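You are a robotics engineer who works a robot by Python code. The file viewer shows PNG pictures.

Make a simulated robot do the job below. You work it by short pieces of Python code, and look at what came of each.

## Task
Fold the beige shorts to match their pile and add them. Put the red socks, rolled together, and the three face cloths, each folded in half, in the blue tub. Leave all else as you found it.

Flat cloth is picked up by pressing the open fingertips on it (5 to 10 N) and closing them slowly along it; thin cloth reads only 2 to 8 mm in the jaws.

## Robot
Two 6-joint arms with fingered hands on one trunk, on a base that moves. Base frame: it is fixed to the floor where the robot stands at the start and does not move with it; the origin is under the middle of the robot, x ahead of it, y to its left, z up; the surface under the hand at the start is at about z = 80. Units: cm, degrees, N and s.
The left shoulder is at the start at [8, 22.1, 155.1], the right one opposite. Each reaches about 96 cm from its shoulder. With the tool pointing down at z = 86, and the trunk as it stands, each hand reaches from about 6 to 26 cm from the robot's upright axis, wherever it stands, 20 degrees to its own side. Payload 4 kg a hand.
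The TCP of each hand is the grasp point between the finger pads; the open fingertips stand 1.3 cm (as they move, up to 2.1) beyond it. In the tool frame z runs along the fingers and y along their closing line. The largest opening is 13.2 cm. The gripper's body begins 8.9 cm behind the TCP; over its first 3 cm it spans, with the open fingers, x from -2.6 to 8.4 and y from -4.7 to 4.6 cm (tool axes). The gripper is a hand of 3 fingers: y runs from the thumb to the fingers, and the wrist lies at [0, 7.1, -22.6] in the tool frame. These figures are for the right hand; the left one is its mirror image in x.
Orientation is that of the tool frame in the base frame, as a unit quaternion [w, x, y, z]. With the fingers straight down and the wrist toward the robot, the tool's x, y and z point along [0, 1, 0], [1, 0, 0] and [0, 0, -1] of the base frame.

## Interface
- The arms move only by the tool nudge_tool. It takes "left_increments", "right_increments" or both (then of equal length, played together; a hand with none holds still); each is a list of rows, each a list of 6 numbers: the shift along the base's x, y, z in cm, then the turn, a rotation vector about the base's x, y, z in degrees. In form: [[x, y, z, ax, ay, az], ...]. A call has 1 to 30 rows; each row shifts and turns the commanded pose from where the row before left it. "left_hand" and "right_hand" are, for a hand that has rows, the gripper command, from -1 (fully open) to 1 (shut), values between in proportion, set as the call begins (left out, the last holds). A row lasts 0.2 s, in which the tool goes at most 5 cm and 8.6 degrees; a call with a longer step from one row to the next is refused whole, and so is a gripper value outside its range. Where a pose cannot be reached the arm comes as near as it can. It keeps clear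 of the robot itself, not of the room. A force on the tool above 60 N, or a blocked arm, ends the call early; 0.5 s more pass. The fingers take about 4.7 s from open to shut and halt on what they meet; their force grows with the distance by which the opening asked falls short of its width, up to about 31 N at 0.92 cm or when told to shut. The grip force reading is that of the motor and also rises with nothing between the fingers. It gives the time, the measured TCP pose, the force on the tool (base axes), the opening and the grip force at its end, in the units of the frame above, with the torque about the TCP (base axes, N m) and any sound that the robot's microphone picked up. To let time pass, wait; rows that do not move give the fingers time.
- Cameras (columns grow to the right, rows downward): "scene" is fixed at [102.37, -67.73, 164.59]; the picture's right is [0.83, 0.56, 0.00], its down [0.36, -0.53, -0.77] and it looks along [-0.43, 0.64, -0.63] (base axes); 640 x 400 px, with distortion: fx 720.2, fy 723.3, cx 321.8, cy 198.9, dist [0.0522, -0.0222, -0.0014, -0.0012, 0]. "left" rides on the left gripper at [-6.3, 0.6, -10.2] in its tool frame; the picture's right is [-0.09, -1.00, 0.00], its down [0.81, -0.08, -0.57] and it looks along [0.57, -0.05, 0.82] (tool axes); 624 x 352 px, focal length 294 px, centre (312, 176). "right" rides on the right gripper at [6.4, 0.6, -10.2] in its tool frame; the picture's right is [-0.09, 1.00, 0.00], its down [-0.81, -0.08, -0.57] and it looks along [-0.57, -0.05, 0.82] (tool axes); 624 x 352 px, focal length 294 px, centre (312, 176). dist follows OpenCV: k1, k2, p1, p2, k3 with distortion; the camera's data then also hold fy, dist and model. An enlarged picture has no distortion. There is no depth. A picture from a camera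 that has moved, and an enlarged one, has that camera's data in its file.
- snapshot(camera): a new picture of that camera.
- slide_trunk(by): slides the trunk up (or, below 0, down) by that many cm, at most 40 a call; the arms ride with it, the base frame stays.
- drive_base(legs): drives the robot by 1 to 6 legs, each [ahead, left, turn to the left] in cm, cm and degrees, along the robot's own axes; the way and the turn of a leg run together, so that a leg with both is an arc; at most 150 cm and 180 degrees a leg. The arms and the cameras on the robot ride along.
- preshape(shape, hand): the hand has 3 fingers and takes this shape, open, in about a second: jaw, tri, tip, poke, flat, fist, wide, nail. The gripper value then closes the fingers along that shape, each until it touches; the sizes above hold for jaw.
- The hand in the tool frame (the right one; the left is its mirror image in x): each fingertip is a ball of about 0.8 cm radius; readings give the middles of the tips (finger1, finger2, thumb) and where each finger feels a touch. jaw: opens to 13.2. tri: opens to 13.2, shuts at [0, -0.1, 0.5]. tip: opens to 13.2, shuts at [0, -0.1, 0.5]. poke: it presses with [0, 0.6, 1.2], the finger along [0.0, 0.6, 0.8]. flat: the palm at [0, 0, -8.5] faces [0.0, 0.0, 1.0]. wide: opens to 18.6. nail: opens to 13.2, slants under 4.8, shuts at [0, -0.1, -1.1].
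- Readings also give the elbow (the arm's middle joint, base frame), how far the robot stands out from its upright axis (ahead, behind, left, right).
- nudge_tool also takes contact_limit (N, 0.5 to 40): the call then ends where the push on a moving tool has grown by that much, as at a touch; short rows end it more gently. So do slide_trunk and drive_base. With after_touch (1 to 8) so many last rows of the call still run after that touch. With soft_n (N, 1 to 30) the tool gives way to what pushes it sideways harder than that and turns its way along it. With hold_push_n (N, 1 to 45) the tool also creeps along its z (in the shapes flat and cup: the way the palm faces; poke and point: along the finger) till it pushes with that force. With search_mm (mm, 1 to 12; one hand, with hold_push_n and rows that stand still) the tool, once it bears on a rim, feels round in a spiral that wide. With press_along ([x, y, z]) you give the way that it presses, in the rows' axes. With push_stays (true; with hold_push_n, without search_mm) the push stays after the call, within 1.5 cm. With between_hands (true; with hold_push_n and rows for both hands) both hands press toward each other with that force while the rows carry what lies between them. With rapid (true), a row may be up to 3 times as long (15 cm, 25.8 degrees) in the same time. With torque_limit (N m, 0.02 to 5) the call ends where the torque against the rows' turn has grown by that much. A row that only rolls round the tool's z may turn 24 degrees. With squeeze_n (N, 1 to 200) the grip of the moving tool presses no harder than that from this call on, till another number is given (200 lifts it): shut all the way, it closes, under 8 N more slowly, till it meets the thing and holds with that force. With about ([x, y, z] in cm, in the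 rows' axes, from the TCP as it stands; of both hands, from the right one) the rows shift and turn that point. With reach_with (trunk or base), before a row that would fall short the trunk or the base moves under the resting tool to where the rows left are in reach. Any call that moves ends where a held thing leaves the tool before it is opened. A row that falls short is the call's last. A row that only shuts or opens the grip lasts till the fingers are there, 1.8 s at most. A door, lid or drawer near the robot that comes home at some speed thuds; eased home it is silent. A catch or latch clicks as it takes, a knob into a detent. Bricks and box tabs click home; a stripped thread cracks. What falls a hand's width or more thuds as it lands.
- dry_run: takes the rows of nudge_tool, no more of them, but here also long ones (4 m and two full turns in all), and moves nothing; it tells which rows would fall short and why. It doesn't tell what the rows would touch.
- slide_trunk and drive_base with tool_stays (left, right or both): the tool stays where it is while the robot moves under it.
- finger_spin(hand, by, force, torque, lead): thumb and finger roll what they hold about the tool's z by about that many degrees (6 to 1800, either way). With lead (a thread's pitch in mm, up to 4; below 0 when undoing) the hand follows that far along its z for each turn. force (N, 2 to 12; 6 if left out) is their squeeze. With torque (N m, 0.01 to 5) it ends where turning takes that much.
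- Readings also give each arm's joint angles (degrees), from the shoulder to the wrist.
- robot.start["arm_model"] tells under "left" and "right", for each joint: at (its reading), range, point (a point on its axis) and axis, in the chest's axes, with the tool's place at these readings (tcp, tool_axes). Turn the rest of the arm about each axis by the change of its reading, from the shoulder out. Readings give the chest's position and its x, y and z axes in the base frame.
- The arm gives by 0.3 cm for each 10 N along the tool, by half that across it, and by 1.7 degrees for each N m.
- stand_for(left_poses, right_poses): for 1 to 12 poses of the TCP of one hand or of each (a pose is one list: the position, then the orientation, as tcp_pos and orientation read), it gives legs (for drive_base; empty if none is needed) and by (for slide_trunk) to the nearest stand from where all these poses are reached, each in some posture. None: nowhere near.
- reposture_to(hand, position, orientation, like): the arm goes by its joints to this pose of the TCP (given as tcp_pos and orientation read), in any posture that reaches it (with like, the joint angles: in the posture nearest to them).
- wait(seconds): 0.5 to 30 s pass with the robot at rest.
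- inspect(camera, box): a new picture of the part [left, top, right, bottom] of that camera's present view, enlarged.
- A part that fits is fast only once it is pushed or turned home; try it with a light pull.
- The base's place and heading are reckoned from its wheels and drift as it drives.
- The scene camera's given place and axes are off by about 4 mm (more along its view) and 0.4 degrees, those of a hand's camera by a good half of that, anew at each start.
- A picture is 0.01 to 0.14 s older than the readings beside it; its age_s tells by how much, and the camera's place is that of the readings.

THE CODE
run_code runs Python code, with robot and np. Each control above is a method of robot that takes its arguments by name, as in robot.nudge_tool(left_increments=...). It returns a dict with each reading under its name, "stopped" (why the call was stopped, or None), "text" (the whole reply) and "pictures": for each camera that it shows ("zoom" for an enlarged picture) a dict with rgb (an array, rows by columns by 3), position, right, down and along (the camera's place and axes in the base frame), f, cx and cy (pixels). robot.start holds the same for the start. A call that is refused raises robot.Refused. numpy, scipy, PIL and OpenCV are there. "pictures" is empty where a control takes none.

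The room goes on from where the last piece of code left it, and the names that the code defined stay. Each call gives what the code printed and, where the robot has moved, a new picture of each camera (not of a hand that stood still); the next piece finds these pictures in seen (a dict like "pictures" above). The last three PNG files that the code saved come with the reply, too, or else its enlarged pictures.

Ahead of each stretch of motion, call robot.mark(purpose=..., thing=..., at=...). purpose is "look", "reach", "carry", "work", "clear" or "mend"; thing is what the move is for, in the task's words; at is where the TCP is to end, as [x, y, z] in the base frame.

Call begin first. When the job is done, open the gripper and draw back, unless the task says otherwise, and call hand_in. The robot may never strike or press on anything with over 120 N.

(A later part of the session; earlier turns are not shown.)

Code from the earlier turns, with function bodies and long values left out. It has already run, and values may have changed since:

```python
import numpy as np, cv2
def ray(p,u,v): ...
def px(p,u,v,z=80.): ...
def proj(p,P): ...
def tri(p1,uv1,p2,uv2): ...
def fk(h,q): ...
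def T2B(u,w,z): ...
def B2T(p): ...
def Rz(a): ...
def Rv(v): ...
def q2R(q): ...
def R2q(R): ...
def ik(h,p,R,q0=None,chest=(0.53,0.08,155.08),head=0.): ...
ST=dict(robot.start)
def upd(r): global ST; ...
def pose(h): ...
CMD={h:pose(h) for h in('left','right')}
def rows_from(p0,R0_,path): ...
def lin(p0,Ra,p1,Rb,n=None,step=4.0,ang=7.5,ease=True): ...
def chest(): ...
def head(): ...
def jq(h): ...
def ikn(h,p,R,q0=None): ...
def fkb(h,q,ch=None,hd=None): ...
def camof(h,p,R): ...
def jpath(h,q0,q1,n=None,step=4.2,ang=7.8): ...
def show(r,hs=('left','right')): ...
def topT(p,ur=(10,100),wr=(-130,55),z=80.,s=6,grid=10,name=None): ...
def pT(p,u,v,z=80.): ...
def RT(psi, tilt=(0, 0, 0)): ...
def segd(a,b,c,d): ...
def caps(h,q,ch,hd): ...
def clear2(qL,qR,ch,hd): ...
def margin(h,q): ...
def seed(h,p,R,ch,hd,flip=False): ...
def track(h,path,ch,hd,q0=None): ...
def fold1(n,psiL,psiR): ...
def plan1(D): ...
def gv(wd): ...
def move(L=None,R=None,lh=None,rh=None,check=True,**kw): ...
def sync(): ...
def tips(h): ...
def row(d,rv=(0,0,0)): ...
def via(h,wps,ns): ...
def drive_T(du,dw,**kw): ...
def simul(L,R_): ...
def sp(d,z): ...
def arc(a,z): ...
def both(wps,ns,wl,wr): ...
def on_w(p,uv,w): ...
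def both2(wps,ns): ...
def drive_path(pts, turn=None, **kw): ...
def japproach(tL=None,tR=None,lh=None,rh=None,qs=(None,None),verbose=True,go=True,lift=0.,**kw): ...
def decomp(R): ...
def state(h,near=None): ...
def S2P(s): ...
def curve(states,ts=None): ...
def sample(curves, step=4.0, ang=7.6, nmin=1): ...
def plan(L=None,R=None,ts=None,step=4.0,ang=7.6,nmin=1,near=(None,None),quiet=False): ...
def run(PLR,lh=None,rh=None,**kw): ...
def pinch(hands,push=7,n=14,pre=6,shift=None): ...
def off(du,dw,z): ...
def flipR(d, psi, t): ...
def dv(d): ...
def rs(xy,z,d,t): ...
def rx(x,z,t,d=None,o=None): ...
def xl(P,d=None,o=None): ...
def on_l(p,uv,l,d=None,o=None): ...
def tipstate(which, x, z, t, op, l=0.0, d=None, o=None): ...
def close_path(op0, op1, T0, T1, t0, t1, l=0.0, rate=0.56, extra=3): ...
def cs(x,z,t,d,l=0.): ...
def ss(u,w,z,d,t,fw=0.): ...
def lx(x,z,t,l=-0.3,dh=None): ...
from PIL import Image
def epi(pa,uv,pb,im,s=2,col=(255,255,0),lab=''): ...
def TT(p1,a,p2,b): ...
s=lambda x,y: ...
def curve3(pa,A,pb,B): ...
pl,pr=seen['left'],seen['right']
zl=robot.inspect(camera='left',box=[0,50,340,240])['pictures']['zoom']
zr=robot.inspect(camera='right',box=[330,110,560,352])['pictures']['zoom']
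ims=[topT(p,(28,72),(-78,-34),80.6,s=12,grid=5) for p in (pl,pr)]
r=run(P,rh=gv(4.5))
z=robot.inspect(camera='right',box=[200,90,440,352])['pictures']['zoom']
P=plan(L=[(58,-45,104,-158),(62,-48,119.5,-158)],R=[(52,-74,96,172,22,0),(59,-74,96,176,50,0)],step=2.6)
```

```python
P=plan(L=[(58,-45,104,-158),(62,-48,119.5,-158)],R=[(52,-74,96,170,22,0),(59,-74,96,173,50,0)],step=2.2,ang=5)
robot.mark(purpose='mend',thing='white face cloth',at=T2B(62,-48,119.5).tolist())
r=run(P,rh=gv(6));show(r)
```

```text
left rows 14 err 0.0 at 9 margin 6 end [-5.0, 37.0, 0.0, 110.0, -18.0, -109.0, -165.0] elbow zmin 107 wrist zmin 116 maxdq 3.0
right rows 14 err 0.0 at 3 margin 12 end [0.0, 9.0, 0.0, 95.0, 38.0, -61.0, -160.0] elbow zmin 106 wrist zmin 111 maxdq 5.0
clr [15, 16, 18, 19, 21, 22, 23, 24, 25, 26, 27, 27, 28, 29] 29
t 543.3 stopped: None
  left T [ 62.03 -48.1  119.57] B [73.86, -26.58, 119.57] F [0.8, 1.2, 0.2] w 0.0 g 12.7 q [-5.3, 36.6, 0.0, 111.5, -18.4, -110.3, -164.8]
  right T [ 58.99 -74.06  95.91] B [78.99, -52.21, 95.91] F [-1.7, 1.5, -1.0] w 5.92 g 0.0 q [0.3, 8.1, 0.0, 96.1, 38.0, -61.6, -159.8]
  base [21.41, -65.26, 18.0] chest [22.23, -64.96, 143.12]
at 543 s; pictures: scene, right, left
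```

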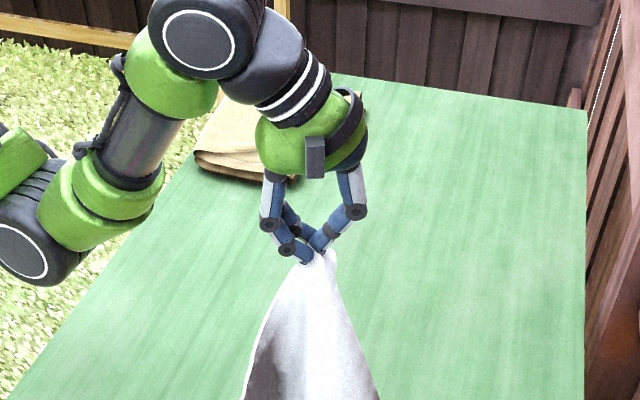

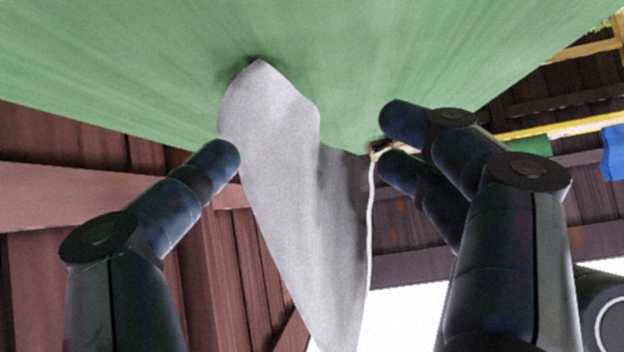

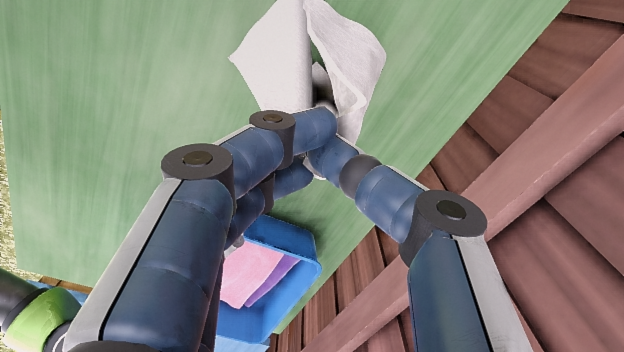

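```python
pl,pr,psn=seen['left'],seen['right'],seen['scene']
zl=robot.inspect(camera='left',box=[210,0,410,190])['pictures']['zoom']
zr=robot.inspect(camera='right',box=[200,40,420,352])['pictures']['zoom']
zr2=robot.inspect(camera='right',box=[300,110,420,220])['pictures']['zoom']
Image.fromarray(zl['rgb']).resize((1248,704),Image.LANCZOS).save('a.png')
Image.fromarray(zr['rgb']).resize((1248,704),Image.LANCZOS).save('b.png')
Image.fromarray(zr2['rgb']).save('c.png')
print(TT(pl,(229,58),pr,(376,153)),TT(pl,(229,58),pr,(371,158)))
print(pT(pr,259,58,80.3))
```

```text
(array([ 54.4, -54.5,  93.5]), np.float64(0.06)) (array([ 54.7, -54.3,  94. ]), np.float64(0.59))
[ 65.2 -54.5  80.3]
at 547 s; pictures: a.png, b.png, c.png
```

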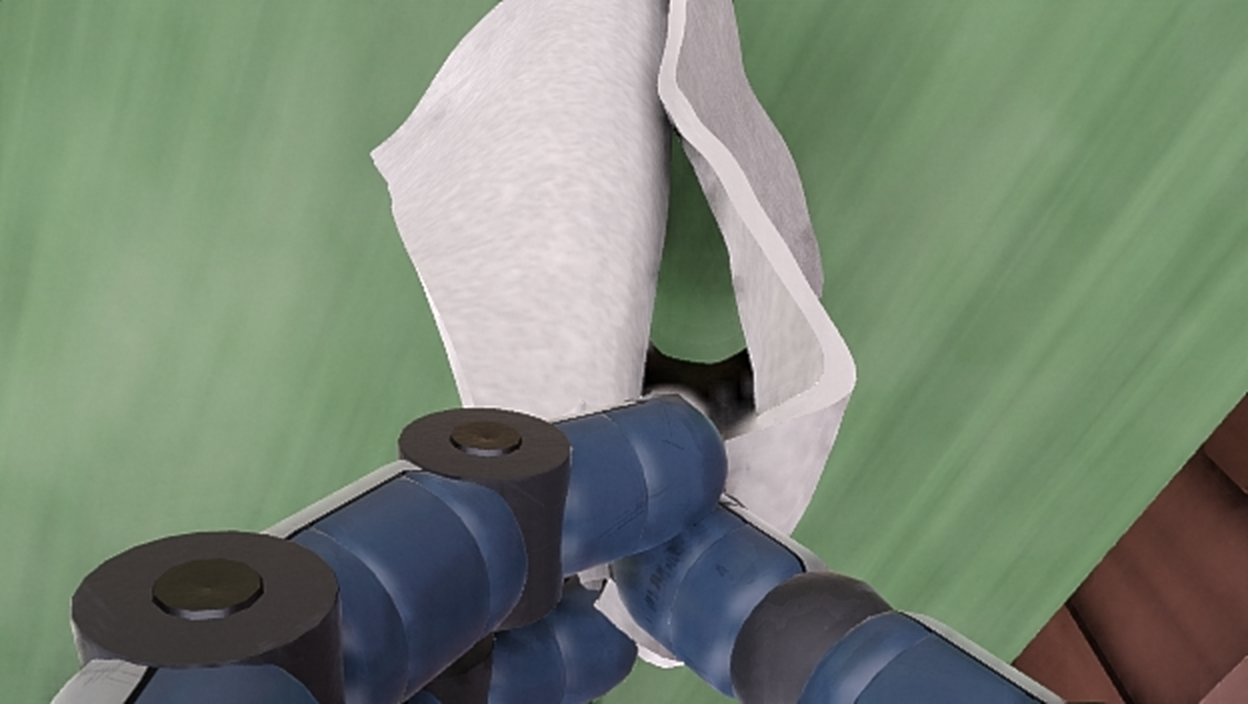

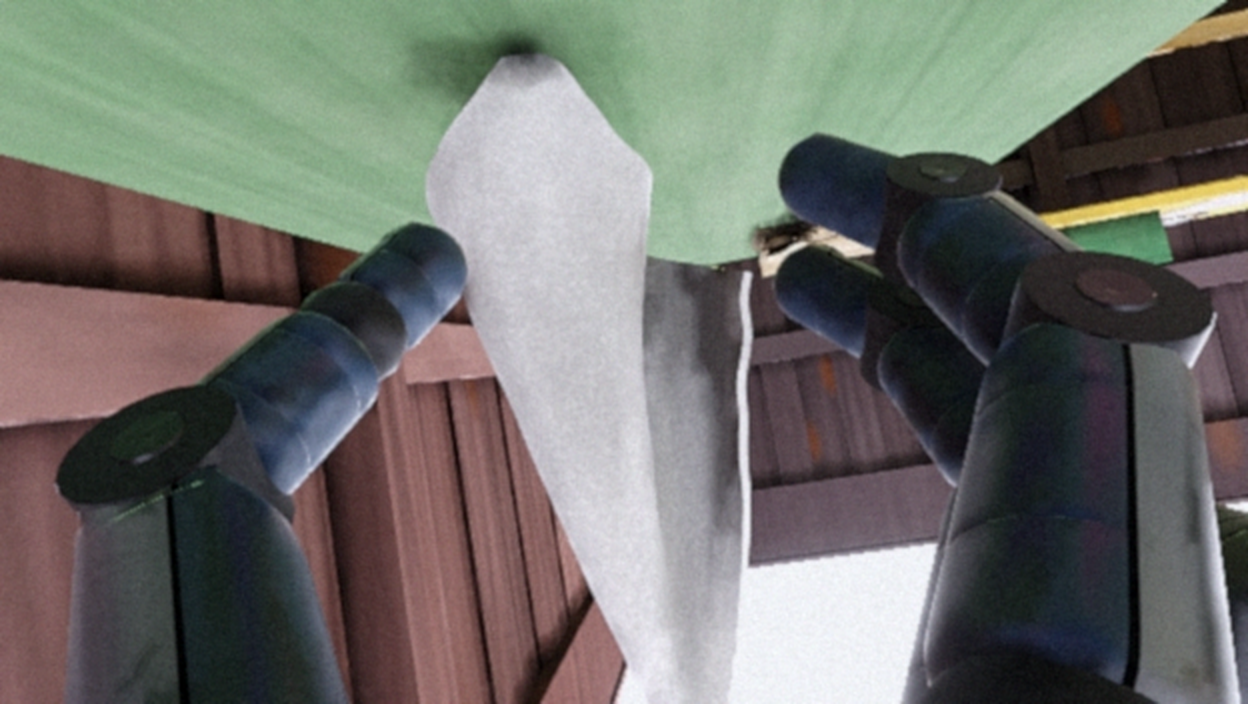

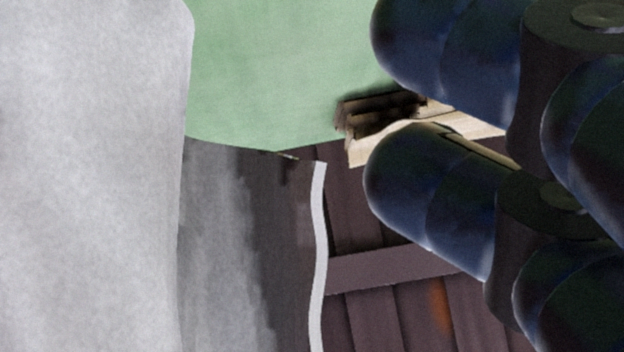

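```python
zl=robot.inspect(camera='left',box=[210,0,410,190])['pictures']['zoom']
zr2=robot.inspect(camera='right',box=[300,110,420,220])['pictures']['zoom']
Image.fromarray(np.hstack([zl['rgb'],zr2['rgb']])).save('a.png')
print(TT(zl,(186,76.5),zr2,(320,162)))
A=np.array([(372,153),(392,200),(410,250),(435,315),(455,370)])/2
B=np.array([(320,162),(317,200),(322,240),(318,290),(315,345)])
for a,o in zip(A,curve3(zl,A,zr2,B)): print(a*2,o)
A=np.array([(400,125),(440,70),(490,10)])/2
B=np.array([(320,162),(280,152),(230,146),(185,136)])
for a,o in zip(A,curve3(zl,A,zr2,B)): print(a*2,o)
```

```text
(array([ 55.5, -52. ,  93.8]), np.float64(0.67))
[372. 153.] [([55.5, -52.0, 93.8], np.float64(0.67))]
[392. 200.] [([56.2, -52.6, 95.1], np.float64(0.07)), ([56.2, -52.6, 95.1], np.float64(0.07)), ([56.4, -52.0, 97.1], np.float64(0.01)), ([56.6, -51.7, 98.2], np.float64(0.18))]
[410. 250.] [([57.1, -52.8, 98.2], np.float64(0.7)), ([57.4, -52.1, 100.1], np.float64(0.36))]
[435. 315.] []
[455. 370.] []
[400. 125.] [([55.7, -50.9, 93.6], np.float64(0.14))]
[440.  70.] [([56.1, -49.1, 93.2], np.float64(0.06))]
[490.  10.] [([56.8, -47.0, 92.6], np.float64(0.01)), ([56.9, -47.0, 92.5], np.float64(0.29))]
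at 550 s; pictures: a.png
```

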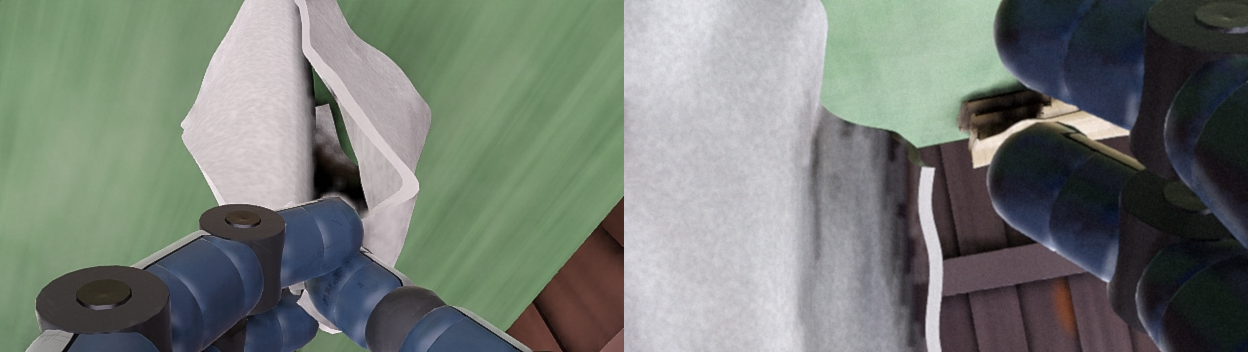

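```python
r=upd(robot.wait(seconds=2))
rows=[];Z=[]
for k in range(3):
    a=robot.inspect(camera='left',box=[210,0,410,190])['pictures']['zoom']
    b=robot.inspect(camera='right',box=[300,110,420,220])['pictures']['zoom']
    Z.append((a,b));rows.append(np.hstack([a['rgb'],b['rgb']]))
Image.fromarray(np.vstack(rows)).save('a.png')
```

```text
at 552 s; pictures: scene, a.png
```

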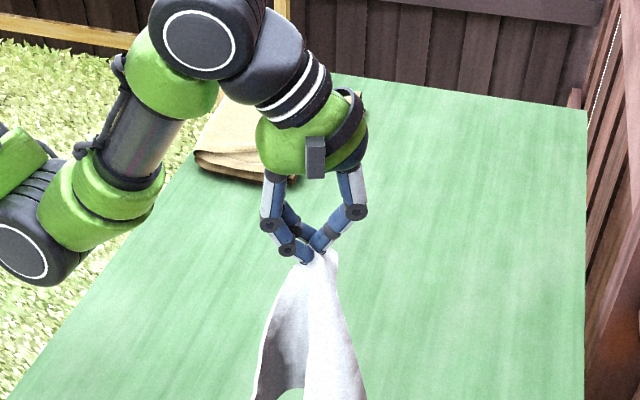

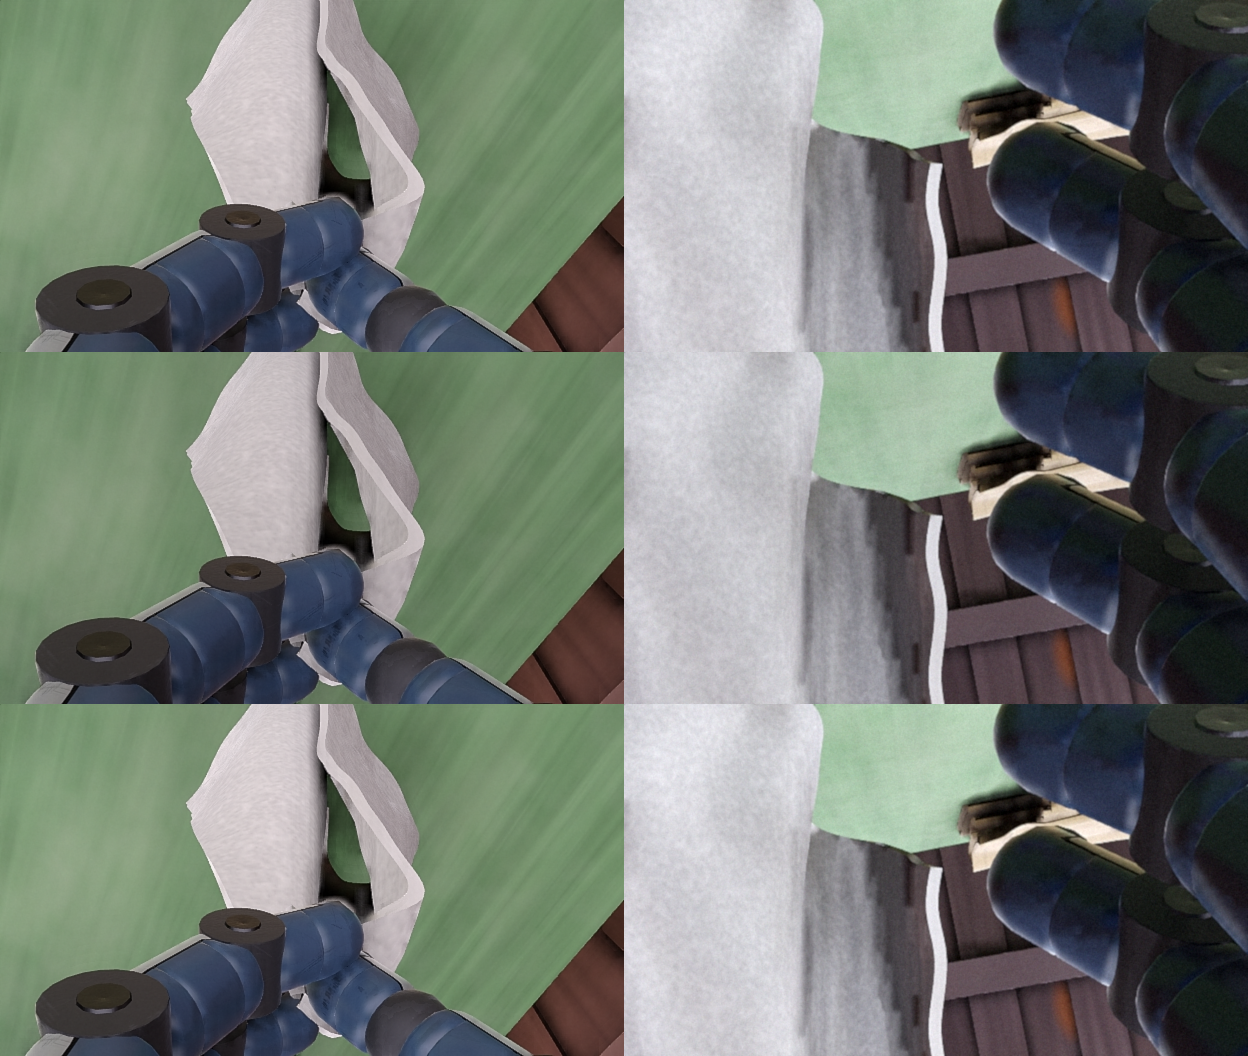

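```python
zl,zr2=Z[-1]
print(TT(zl,(187,100),zr2,(311,163)),TT(zl,(191,112),zr2,(311,163)))
A=np.array([(192,115),(203,145),(213,175),(223,200)])
B=np.array([(311,163),(309,190),(315,240),(313,300),(313,345)])
for a,o in zip(A,curve3(zl,A,zr2,B)): print(a,o)
A=np.array([(200,85),(218,45),(240,12)])
B=np.array([(311,163),(283,150),(250,137),(220,133),(192,122)])
for a,o in zip(A,curve3(zl,A,zr2,B)): print(a,o)
z=robot.inspect(camera='right',box=[200,40,420,352])['pictures']['zoom']
Image.fromarray(z['rgb']).resize((1248,704),Image.LANCZOS).save('b.png')
z=robot.inspect(camera='scene',box=[220,240,400,400])['pictures']['zoom']
Image.fromarray(z['rgb']).save('c.png')
```

```text
(array([ 55.9, -53.2,  93.9]), np.float64(0.52)) (array([ 56.2, -53.8,  93.9]), np.float64(0.08))
[192 115] [([56.3, -53.9, 94.2], np.float64(0.0)), ([56.5, -53.1, 96.5], np.float64(0.07)), ([56.5, -53.1, 96.5], np.float64(0.07)), ([56.8, -52.4, 98.5], np.float64(0.34))]
[203 145] [([57.5, -53.2, 100.0], np.float64(0.55))]
[213 175] []
[223 200] []
[200  85] [([56.1, -52.1, 93.7], np.float64(0.07))]
[218  45] [([56.2, -49.6, 93.3], np.float64(0.01))]
[240  12] [([56.6, -47.5, 92.7], np.float64(0.0)), ([56.8, -47.5, 92.5], np.float64(0.29))]
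at 552 s; pictures: b.png, c.png
```

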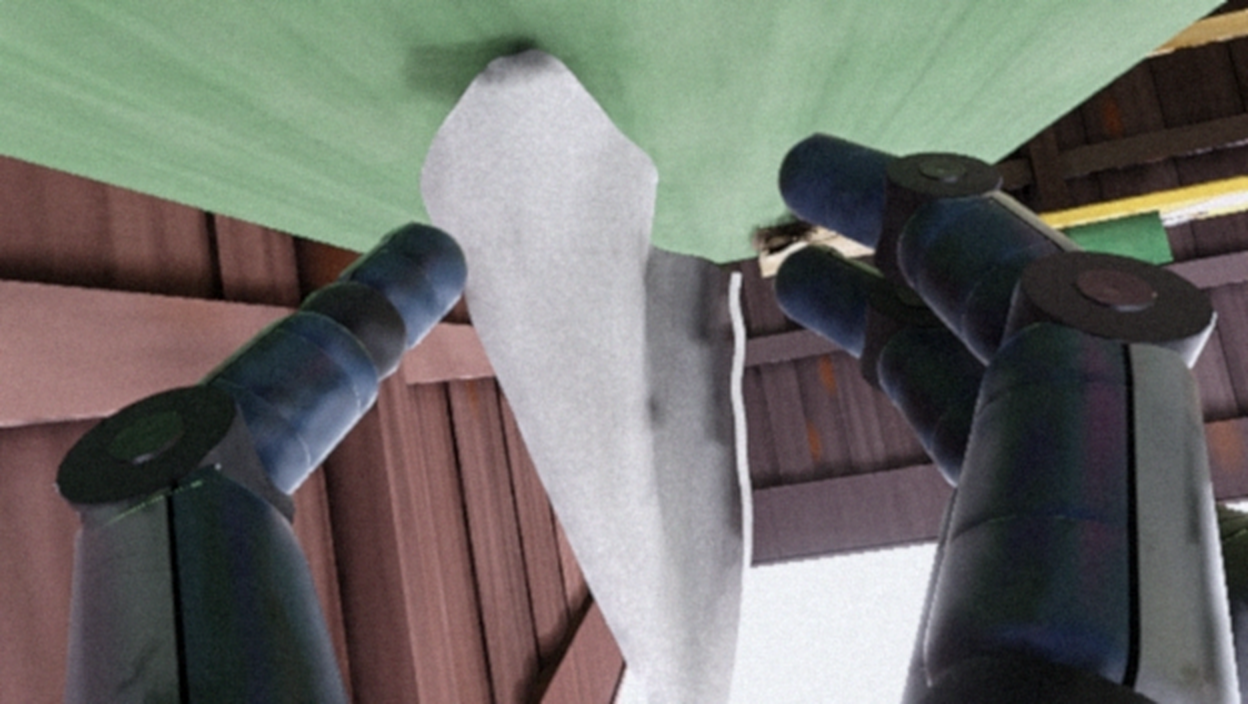

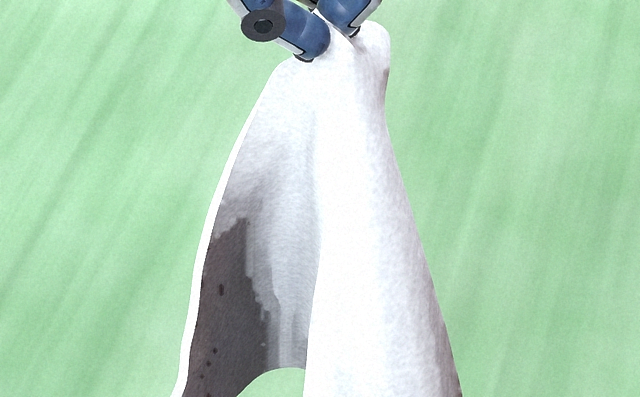

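```python
P=plan(R=[(56.2,-62,96.3,160,54,-20),(56.1,-56.5,95.9,157,56,-24),(56.1,-52.3,95.8,157,56,-24)],step=2.0,ang=5)
robot.mark(purpose='reach',thing='white face cloth',at=T2B(56.1,-52.3,95.8).tolist())
r=run(P,rh=gv(3.4));show(r)
```

```text
right rows 12 err 0.0 at 7 margin 16 end [-35.0, 3.0, 0.0, 94.0, -21.0, -32.0, -87.0] elbow zmin 106 wrist zmin 107 maxdq 8.0
clr [28, 27, 25, 23, 21, 19, 17, 15, 14, 12, 11, 9] 9
t 555.3 stopped: None
  left T [ 62.06 -48.01 119.55] B [73.86, -26.48, 119.55] F [0.1, 1.5, -0.2] w 0.0 g 12.1 q [-5.2, 36.6, 0.0, 111.4, -18.4, -110.2, -164.8]
  right T [ 56.1  -52.23  95.81] B [69.5, -32.34, 95.81] F [-1.9, 0.5, -1.4] w 3.38 g 0.1 q [-34.9, 3.0, 0.0, 94.9, -21.3, -31.8, -87.0]
  base [21.41, -65.26, 18.0] chest [22.17, -64.93, 143.12]
at 555 s; pictures: scene, right
```

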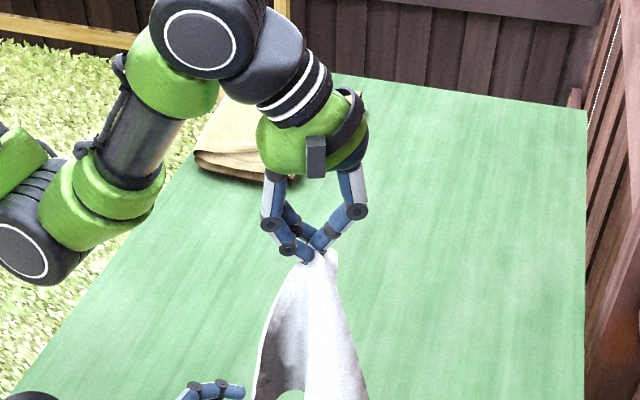

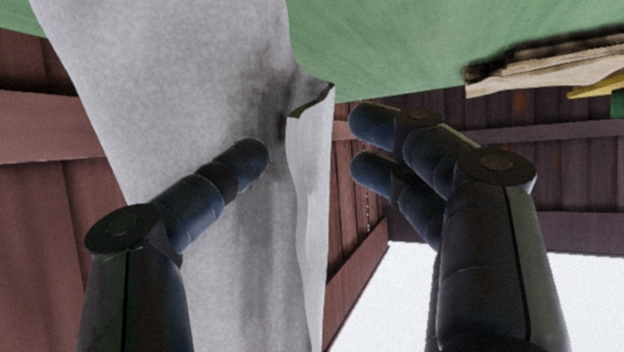

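```python
z=robot.inspect(camera='left',box=[170,10,330,130])['pictures']['zoom']
Image.fromarray(z['rgb']).resize((1248,704),Image.LANCZOS).save('a.png')
pl=robot.snapshot(camera='left')['pictures']['left']
print(TT(zl,(191,112),seen['right'],(288,116)),[B2T(t).round(1).tolist() for t in tips('right')])
```

```text
(array([ 56.2, -53.8,  94.1]), np.float64(0.12)) [[53.8, -51.4, 94.5], [54.2, -50.2, 96.6], [58.7, -52.9, 95.6]]
at 556 s; pictures: a.png
```

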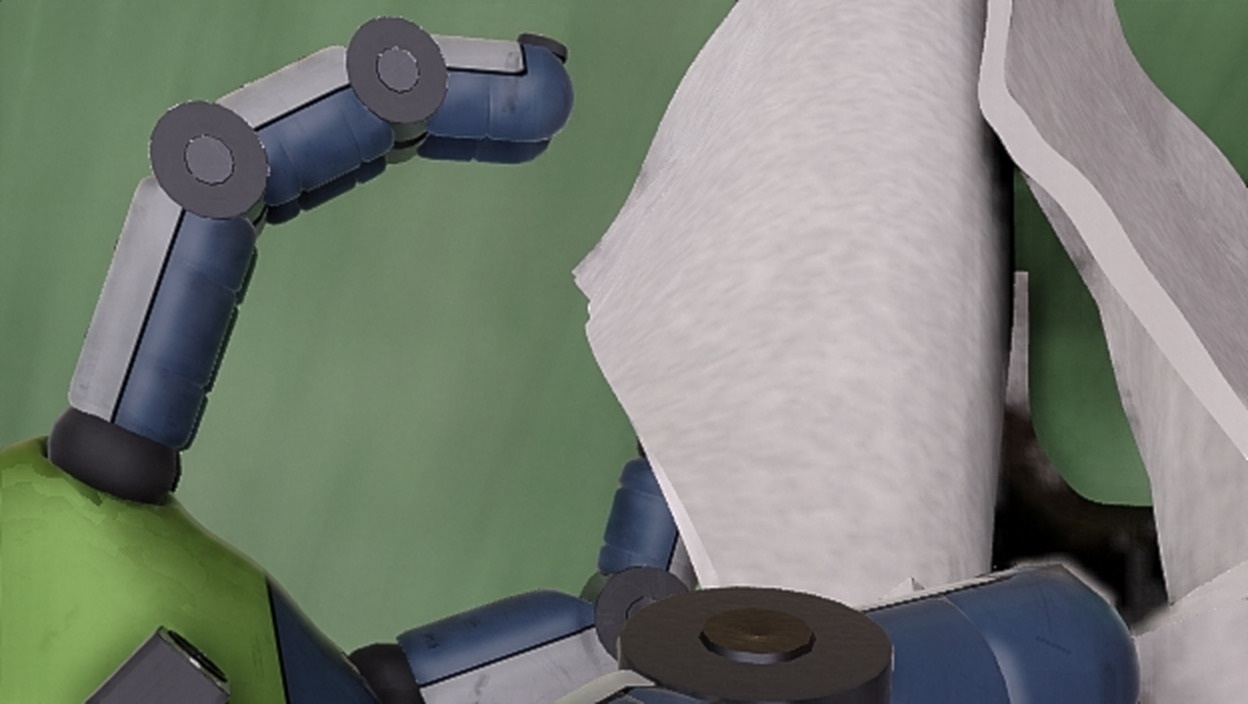

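```python
r=move(None,[CMD['right']]*9,rh=1,squeeze_n=12);show(r);print(ST['right_fingertips'])
```

```text
t 559.0 stopped: None
  left T [ 62.07 -47.99 119.55] B [73.86, -26.46, 119.55] F [0.1, 1.7, 0.1] w 0.0 g 11.8 q [-5.2, 36.6, 0.0, 111.4, -18.4, -110.2, -164.8]
  right T [ 56.11 -52.24  95.81] B [69.51, -32.34, 95.81] F [-2.3, 0.5, -1.7] w 0.0 g 12.3 q [-34.9, 3.0, 0.0, 94.9, -21.2, -31.8, -87.1]
  base [21.41, -65.26, 18.0] chest [22.17, -64.91, 143.12]
[[1.22, 0.62, 0.65], [-1.26, 0.53, 0.54], [0.0, -0.9, 0.5]]
at 559 s; pictures: scene, right
```

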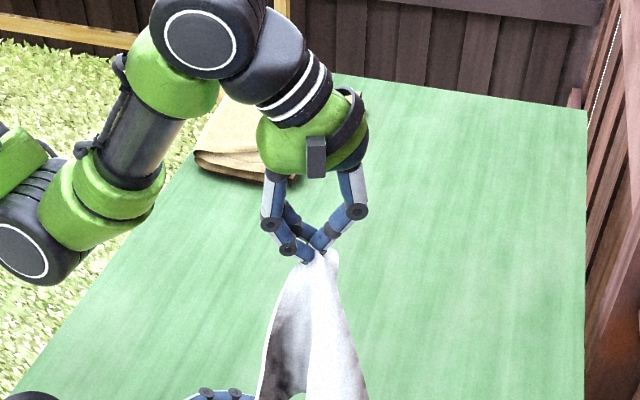

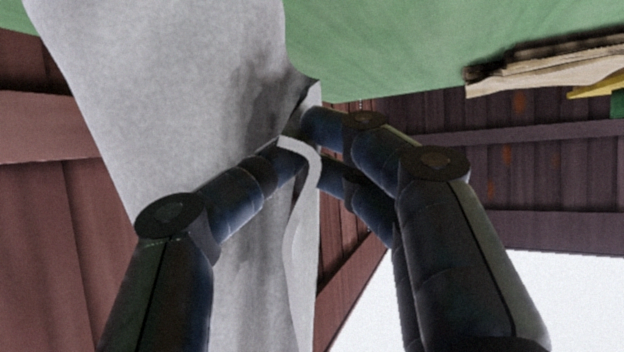

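```python
P=plan(L=[(62,-48,119.5,-158),(62,-50,119.5,-159),(62.3,-56,119.5,-162),(62.5,-68.3,119.5,-168)],
       R=[(58,-62,99.3,160,43,-14),(60.5,-71.9,107.9,162,24,-6),(62.3,-80.8,117.3,161,5,-1),(62.5,-93.4,119.5,156,0,0)],step=2.4,ang=5)
robot.mark(purpose='carry',thing='white face cloth',at=T2B(68,-119,119.5).tolist())
r=run(P);show(r)
```

```text
left rows 21 err 0.0 at 3 margin 5 end [-26.0, 42.0, 0.0, 99.0, -24.0, -106.0, -156.0] elbow zmin 115 wrist zmin 142 maxdq 2.0
right rows 21 err 0.0 at 0 margin 6 end [-0.0, 37.0, 0.0, 110.0, -16.0, -109.0, -166.0] elbow zmin 106 wrist zmin 108 maxdq 11.0
clr [11, 12, 14, 15, 16, 16, 16, 16, 16, 16, 15, 14, 13, 12, 11, 10, 10, 10, 9, 9, 9] 9
t 564.0 stopped: None
  left T [ 62.49 -68.54 119.49] B [80.61, -45.88, 119.49] F [0.6, -1.5, 0.1] w 0.0 g 11.7 q [-26.8, 41.8, 0.0, 99.9, -25.0, -106.7, -156.0]
  right T [ 62.51 -93.56 119.46] B [88.36, -69.66, 119.46] F [-0.8, 1.8, 0.0] w 0.0 g 11.8 q [-0.2, 36.5, 0.0, 111.4, -16.5, -109.1, -166.6]
  base [21.41, -65.26, 18.0] chest [22.32, -65.06, 143.12]
at 564 s; pictures: scene, right, left
```

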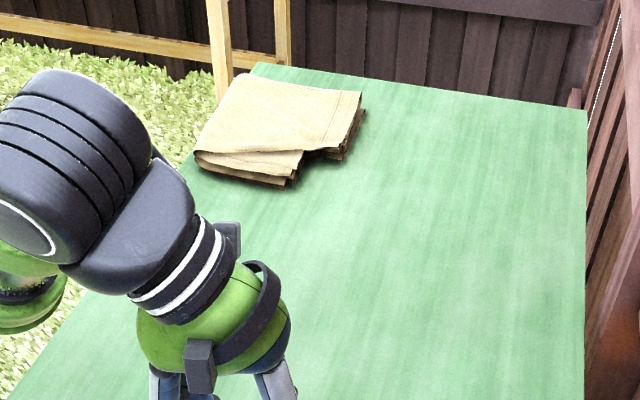

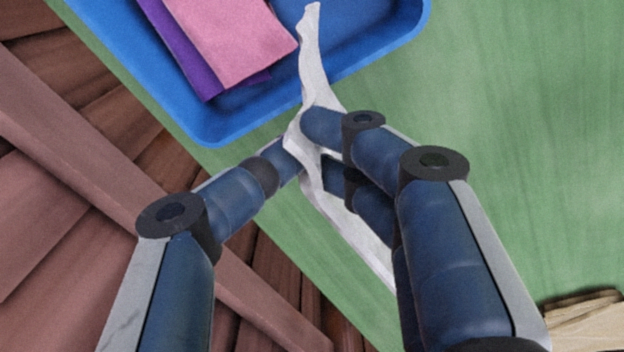

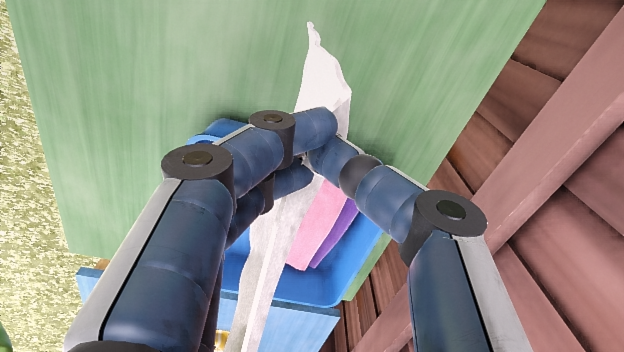

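```python
r=drive_T(6,-27);show(r);print(B2T(chest()))
r=upd(robot.wait(seconds=0.8))
```

```text
t 567.3 stopped: None
  left T [ 68.41 -94.4  119.51] B [94.23, -68.64, 119.51] F [0.2, -1.1, 0.6] w 0.0 g 11.8 q [-26.6, 41.7, 0.0, 100.2, -24.5, -106.7, -156.4]
  right T [  68.52 -119.41  119.58] B [102.07, -92.39, 119.58] F [-0.9, 2.2, -0.4] w 0.0 g 11.7 q [-0.4, 36.5, 0.0, 111.4, -16.6, -109.3, -166.6]
  base [35.59, -88.63, 18.2] chest [36.06, -88.14, 143.13]
[  7.05834009 -94.96927416 143.13      ]
at 568 s; pictures: scene, right, left
```

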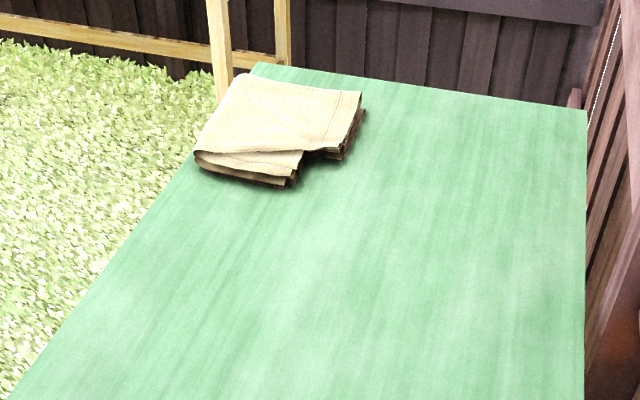

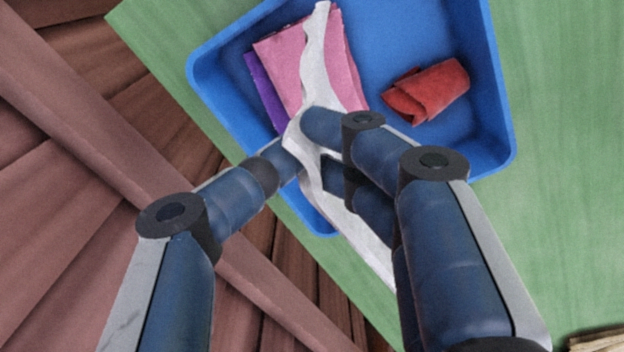

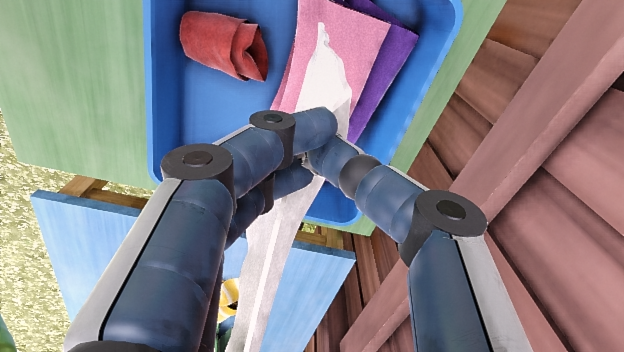

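```python
pl=robot.snapshot(camera='left')['pictures']['left'];pr=robot.snapshot(camera='right')['pictures']['right']
zl=robot.inspect(camera='left',box=[250,0,430,130])['pictures']['zoom']
zr=robot.inspect(camera='right',box=[230,0,410,130])['pictures']['zoom']
Image.fromarray(np.hstack([zl['rgb'],zr['rgb']])).save('a.png')
ims=[topT(p,(55,92),(-130,-82),82.3,s=12,grid=5) for p in (pl,pr)]
Image.fromarray(np.hstack(ims)).save('b.png')
for z in (91,93): print('corners',pT(pl,321,23,z),pT(pr,323,2,z))
```

```text
corners [ 69.2 -93.4  91. ] [  66.1 -122.1   91. ]
corners [ 69.  -93.1  93. ] [  66.  -122.3   93. ]
at 572 s; pictures: a.png, b.png
```

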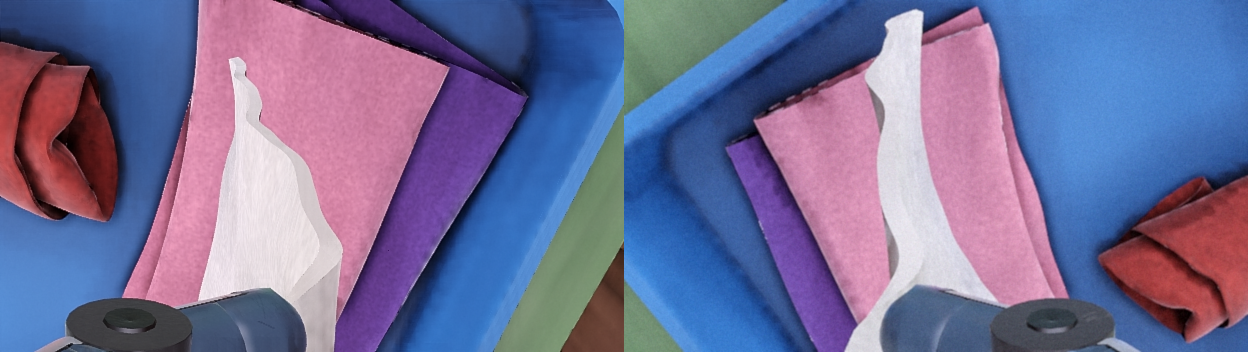

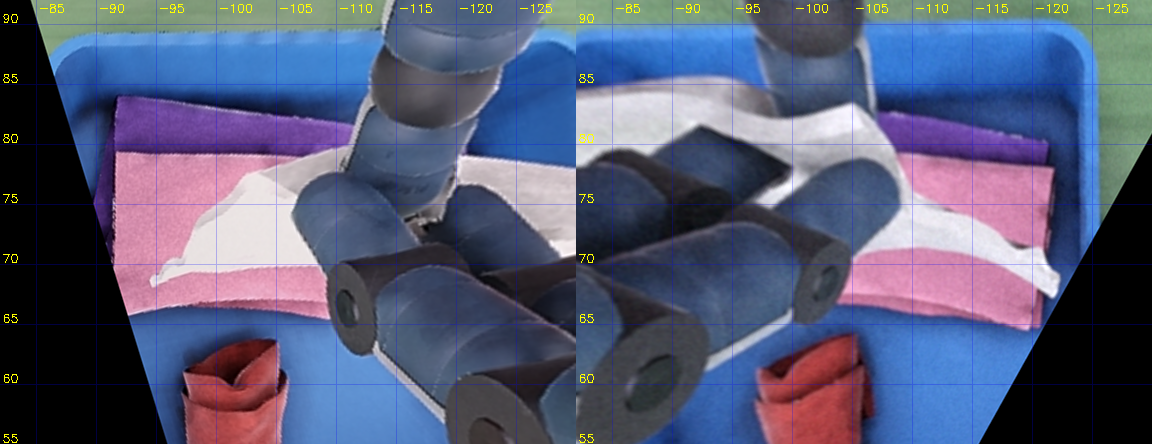

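```python
wl,wr=-92.9,-117.7
P=plan(L=[(67.0,wl,115,-168),(67.3,wl,110.8,-168),(71.5,wl,107.5,-168),(76.5,wl-.1,103,-168),(79.7,wl-.2,97.7,-168)],
       R=[(68,wr,115,157),(68.2,wr,110.8,157),(72,wr,107.5,157),(76.7,wr-.1,103,157),(79.5,wr-.2,97.7,157)],step=1.5)
robot.mark(purpose='work',thing='white face cloth',at=T2B(79.5,wr,97.7).tolist())
r=run(P);show(r)
```

```text
left rows 19 err 0.0 at 11 margin 9 end [-20.0, 42.0, 0.0, 59.0, -22.0, -67.0, -145.0] elbow zmin 113 wrist zmin 120 maxdq 4.0
right rows 19 err 0.0 at 13 margin 6 end [-2.0, 34.0, 0.0, 72.0, -17.0, -70.0, -154.0] elbow zmin 111 wrist zmin 120 maxdq 3.0
clr [9, 9, 9, 9, 9, 9, 9, 9, 9, 9, 9, 9, 9, 9, 9, 9, 9, 9, 9] 9
t 576.8 stopped: None
  left T [ 79.75 -93.32  97.7 ] B [104.68, -64.11, 97.7] F [0.7, -0.4, 0.3] w 0.0 g 12.1 q [-20.8, 41.0, 0.0, 60.6, -21.8, -67.5, -145.5]
  right T [  79.51 -118.15   97.66] B [112.13, -87.8, 97.66] F [-0.5, 1.5, -0.1] w 0.0 g 11.8 q [-1.6, 33.8, 0.0, 73.3, -16.9, -70.4, -154.5]
  base [35.61, -88.66, 18.2] chest [36.27, -88.43, 143.12]
at 577 s; pictures: scene, right, left
```

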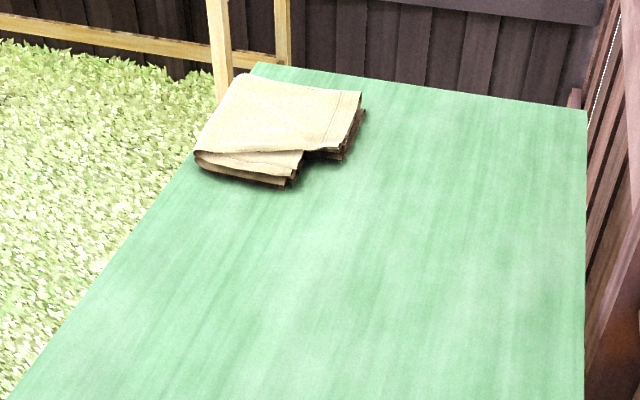

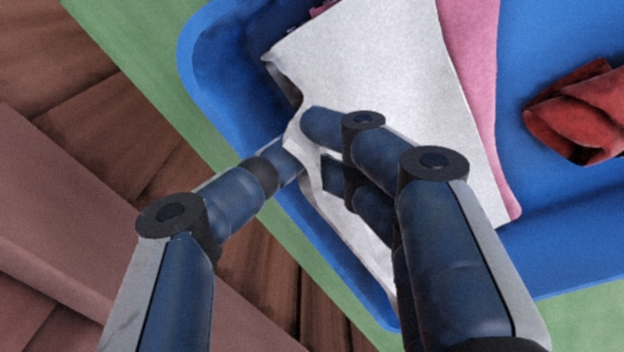

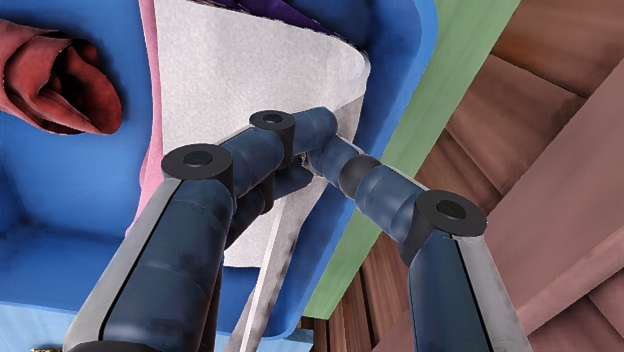

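```python
pl,pr=seen['left'],seen['right']
ims=[topT(p,(55,92),(-130,-82),83.2,s=12,grid=5) for p in (pl,pr)]
Image.fromarray(np.hstack(ims)).save('a.png')
print('L edge',[pT(pl,*uv,83.3).tolist() for uv in [(154,1),(159,70),(163,140)]],'side',[pT(pl,*uv,83.2).tolist() for uv in [(195,1),(270,20),(330,37),(365,57)]])
print('R edge',[pT(pr,*uv,83.2).tolist() for uv in [(434,1),(455,70),(485,150),(510,222)]],'side',[pT(pr,*uv,83).tolist() for uv in [(345,1),(300,25),(262,56)]])
```

```text
L edge [[67.6, -92.4, 83.3], [68.0, -97.3, 83.3], [68.4, -103.9, 83.3]] side [[70.4, -91.5, 83.2], [75.8, -91.1, 83.2], [80.5, -90.9, 83.2], [83.6, -91.5, 83.2]]
R edge [[69.7, -117.9, 83.2], [69.5, -112.3, 83.2], [68.7, -103.3, 83.2], [67.9, -92.1, 83.2]] side [[75.3, -121.0, 83.0], [79.0, -121.2, 83.0], [82.8, -120.7, 83.0]]
at 577 s; pictures: a.png
```

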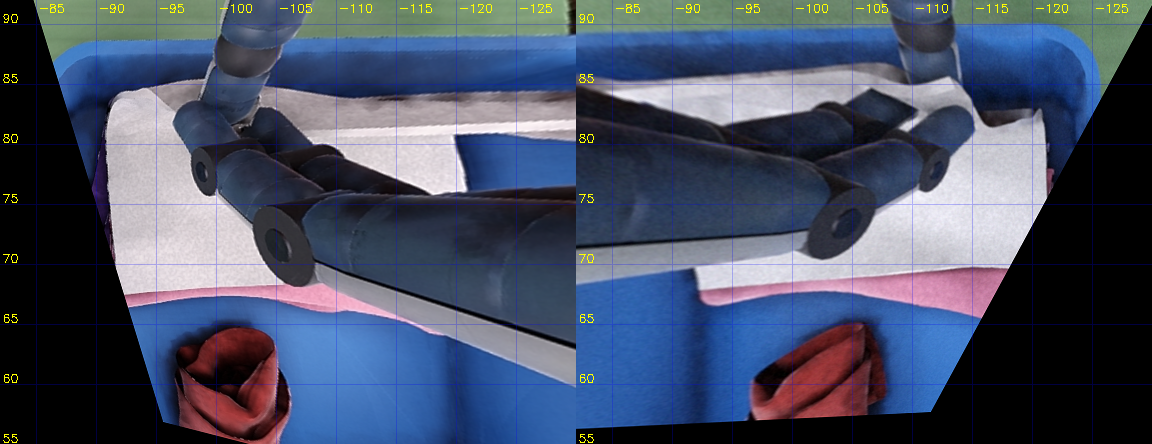

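```python
P=plan(L=[(77,-93.4,92.5,-168),(73,-93.6,88.5,-168),(69.4,-93.8,86.3,-168)],
       R=[(78,-118.1,92.5,158),(74.8,-118.3,88.5,160),(71.5,-118.5,86.3,162)],step=1.3)
robot.mark(purpose='work',thing='white face cloth',at=T2B(71.5,-118.5,86.3).tolist())
r=run(P);show(r)
```

```text
left rows 13 err 0.0 at 5 margin 27 end [-25.0, 23.0, 0.0, 71.0, -26.0, -63.0, -138.0] elbow zmin 110 wrist zmin 109 maxdq 2.0
right rows 13 err 0.0 at 11 margin 15 end [-1.0, 18.0, 0.0, 78.0, -14.0, -59.0, -157.0] elbow zmin 109 wrist zmin 109 maxdq 2.0
clr [9, 9, 9, 9, 9, 9, 9, 9, 9, 9, 9, 9, 9] 9
t 580.0 stopped: None
  left T [ 69.35 -93.84  86.3 ] B [94.95, -67.82, 86.3] F [1.3, 0.1, 0.5] w 0.0 g 11.9 q [-25.3, 23.0, 0.0, 71.6, -25.9, -63.2, -137.4]
  right T [  71.54 -118.43   86.33] B [104.64, -90.53, 86.33] F [-0.7, 1.0, 0.1] w 0.0 g 12.2 q [-0.9, 18.5, 0.0, 78.4, -14.3, -59.5, -157.5]
  base [35.61, -88.66, 18.2] chest [36.16, -88.46, 143.12]
at 580 s; pictures: scene, right, left
```

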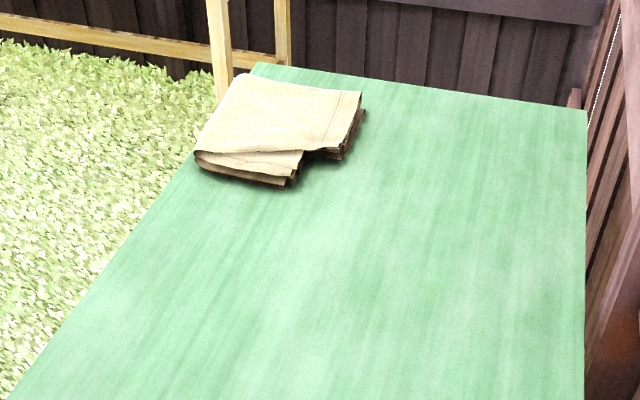

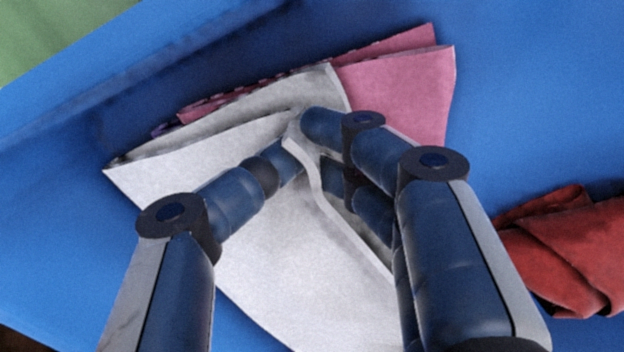

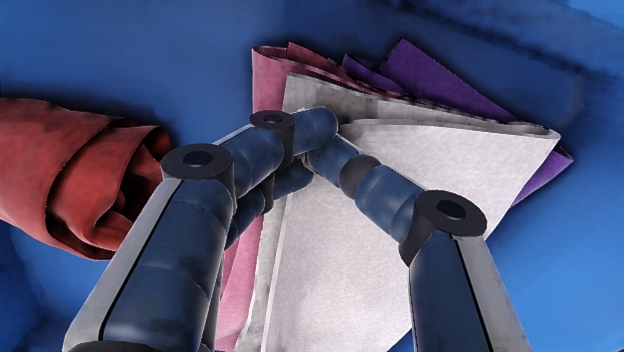

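```python
pl,pr=seen['left'],seen['right']
for z in (82.8,83.4): print('L corner',pT(pl,288,74,z),'R corner',pT(pr,328,62,z))
for z in (82.3,83,83.6): print('L fold',pT(pl,560,135,z),'R fold',pT(pr,103,169,z))
zl=robot.inspect(camera='left',box=[230,30,590,230])['pictures']['zoom']
zr=robot.inspect(camera='right',box=[90,40,420,230])['pictures']['zoom']
Image.fromarray(zl['rgb']).resize((1248,704),Image.LANCZOS).save('a.png')
Image.fromarray(zr['rgb']).resize((1248,704),Image.LANCZOS).save('b.png')
```

```text
L corner [ 67.6 -91.8  82.8] R corner [  69.8 -120.9   82.8]
L corner [ 67.6 -91.6  83.4] R corner [  69.7 -121.    83.4]
L fold [ 82.3 -90.7  82.3] R fold [  83.9 -120.5   82.3]
L fold [ 81.6 -90.5  83. ] R fold [  83.2 -120.7   83. ]
L fold [ 80.9 -90.4  83.6] R fold [  82.6 -120.8   83.6]
at 580 s; pictures: a.png, b.png
```

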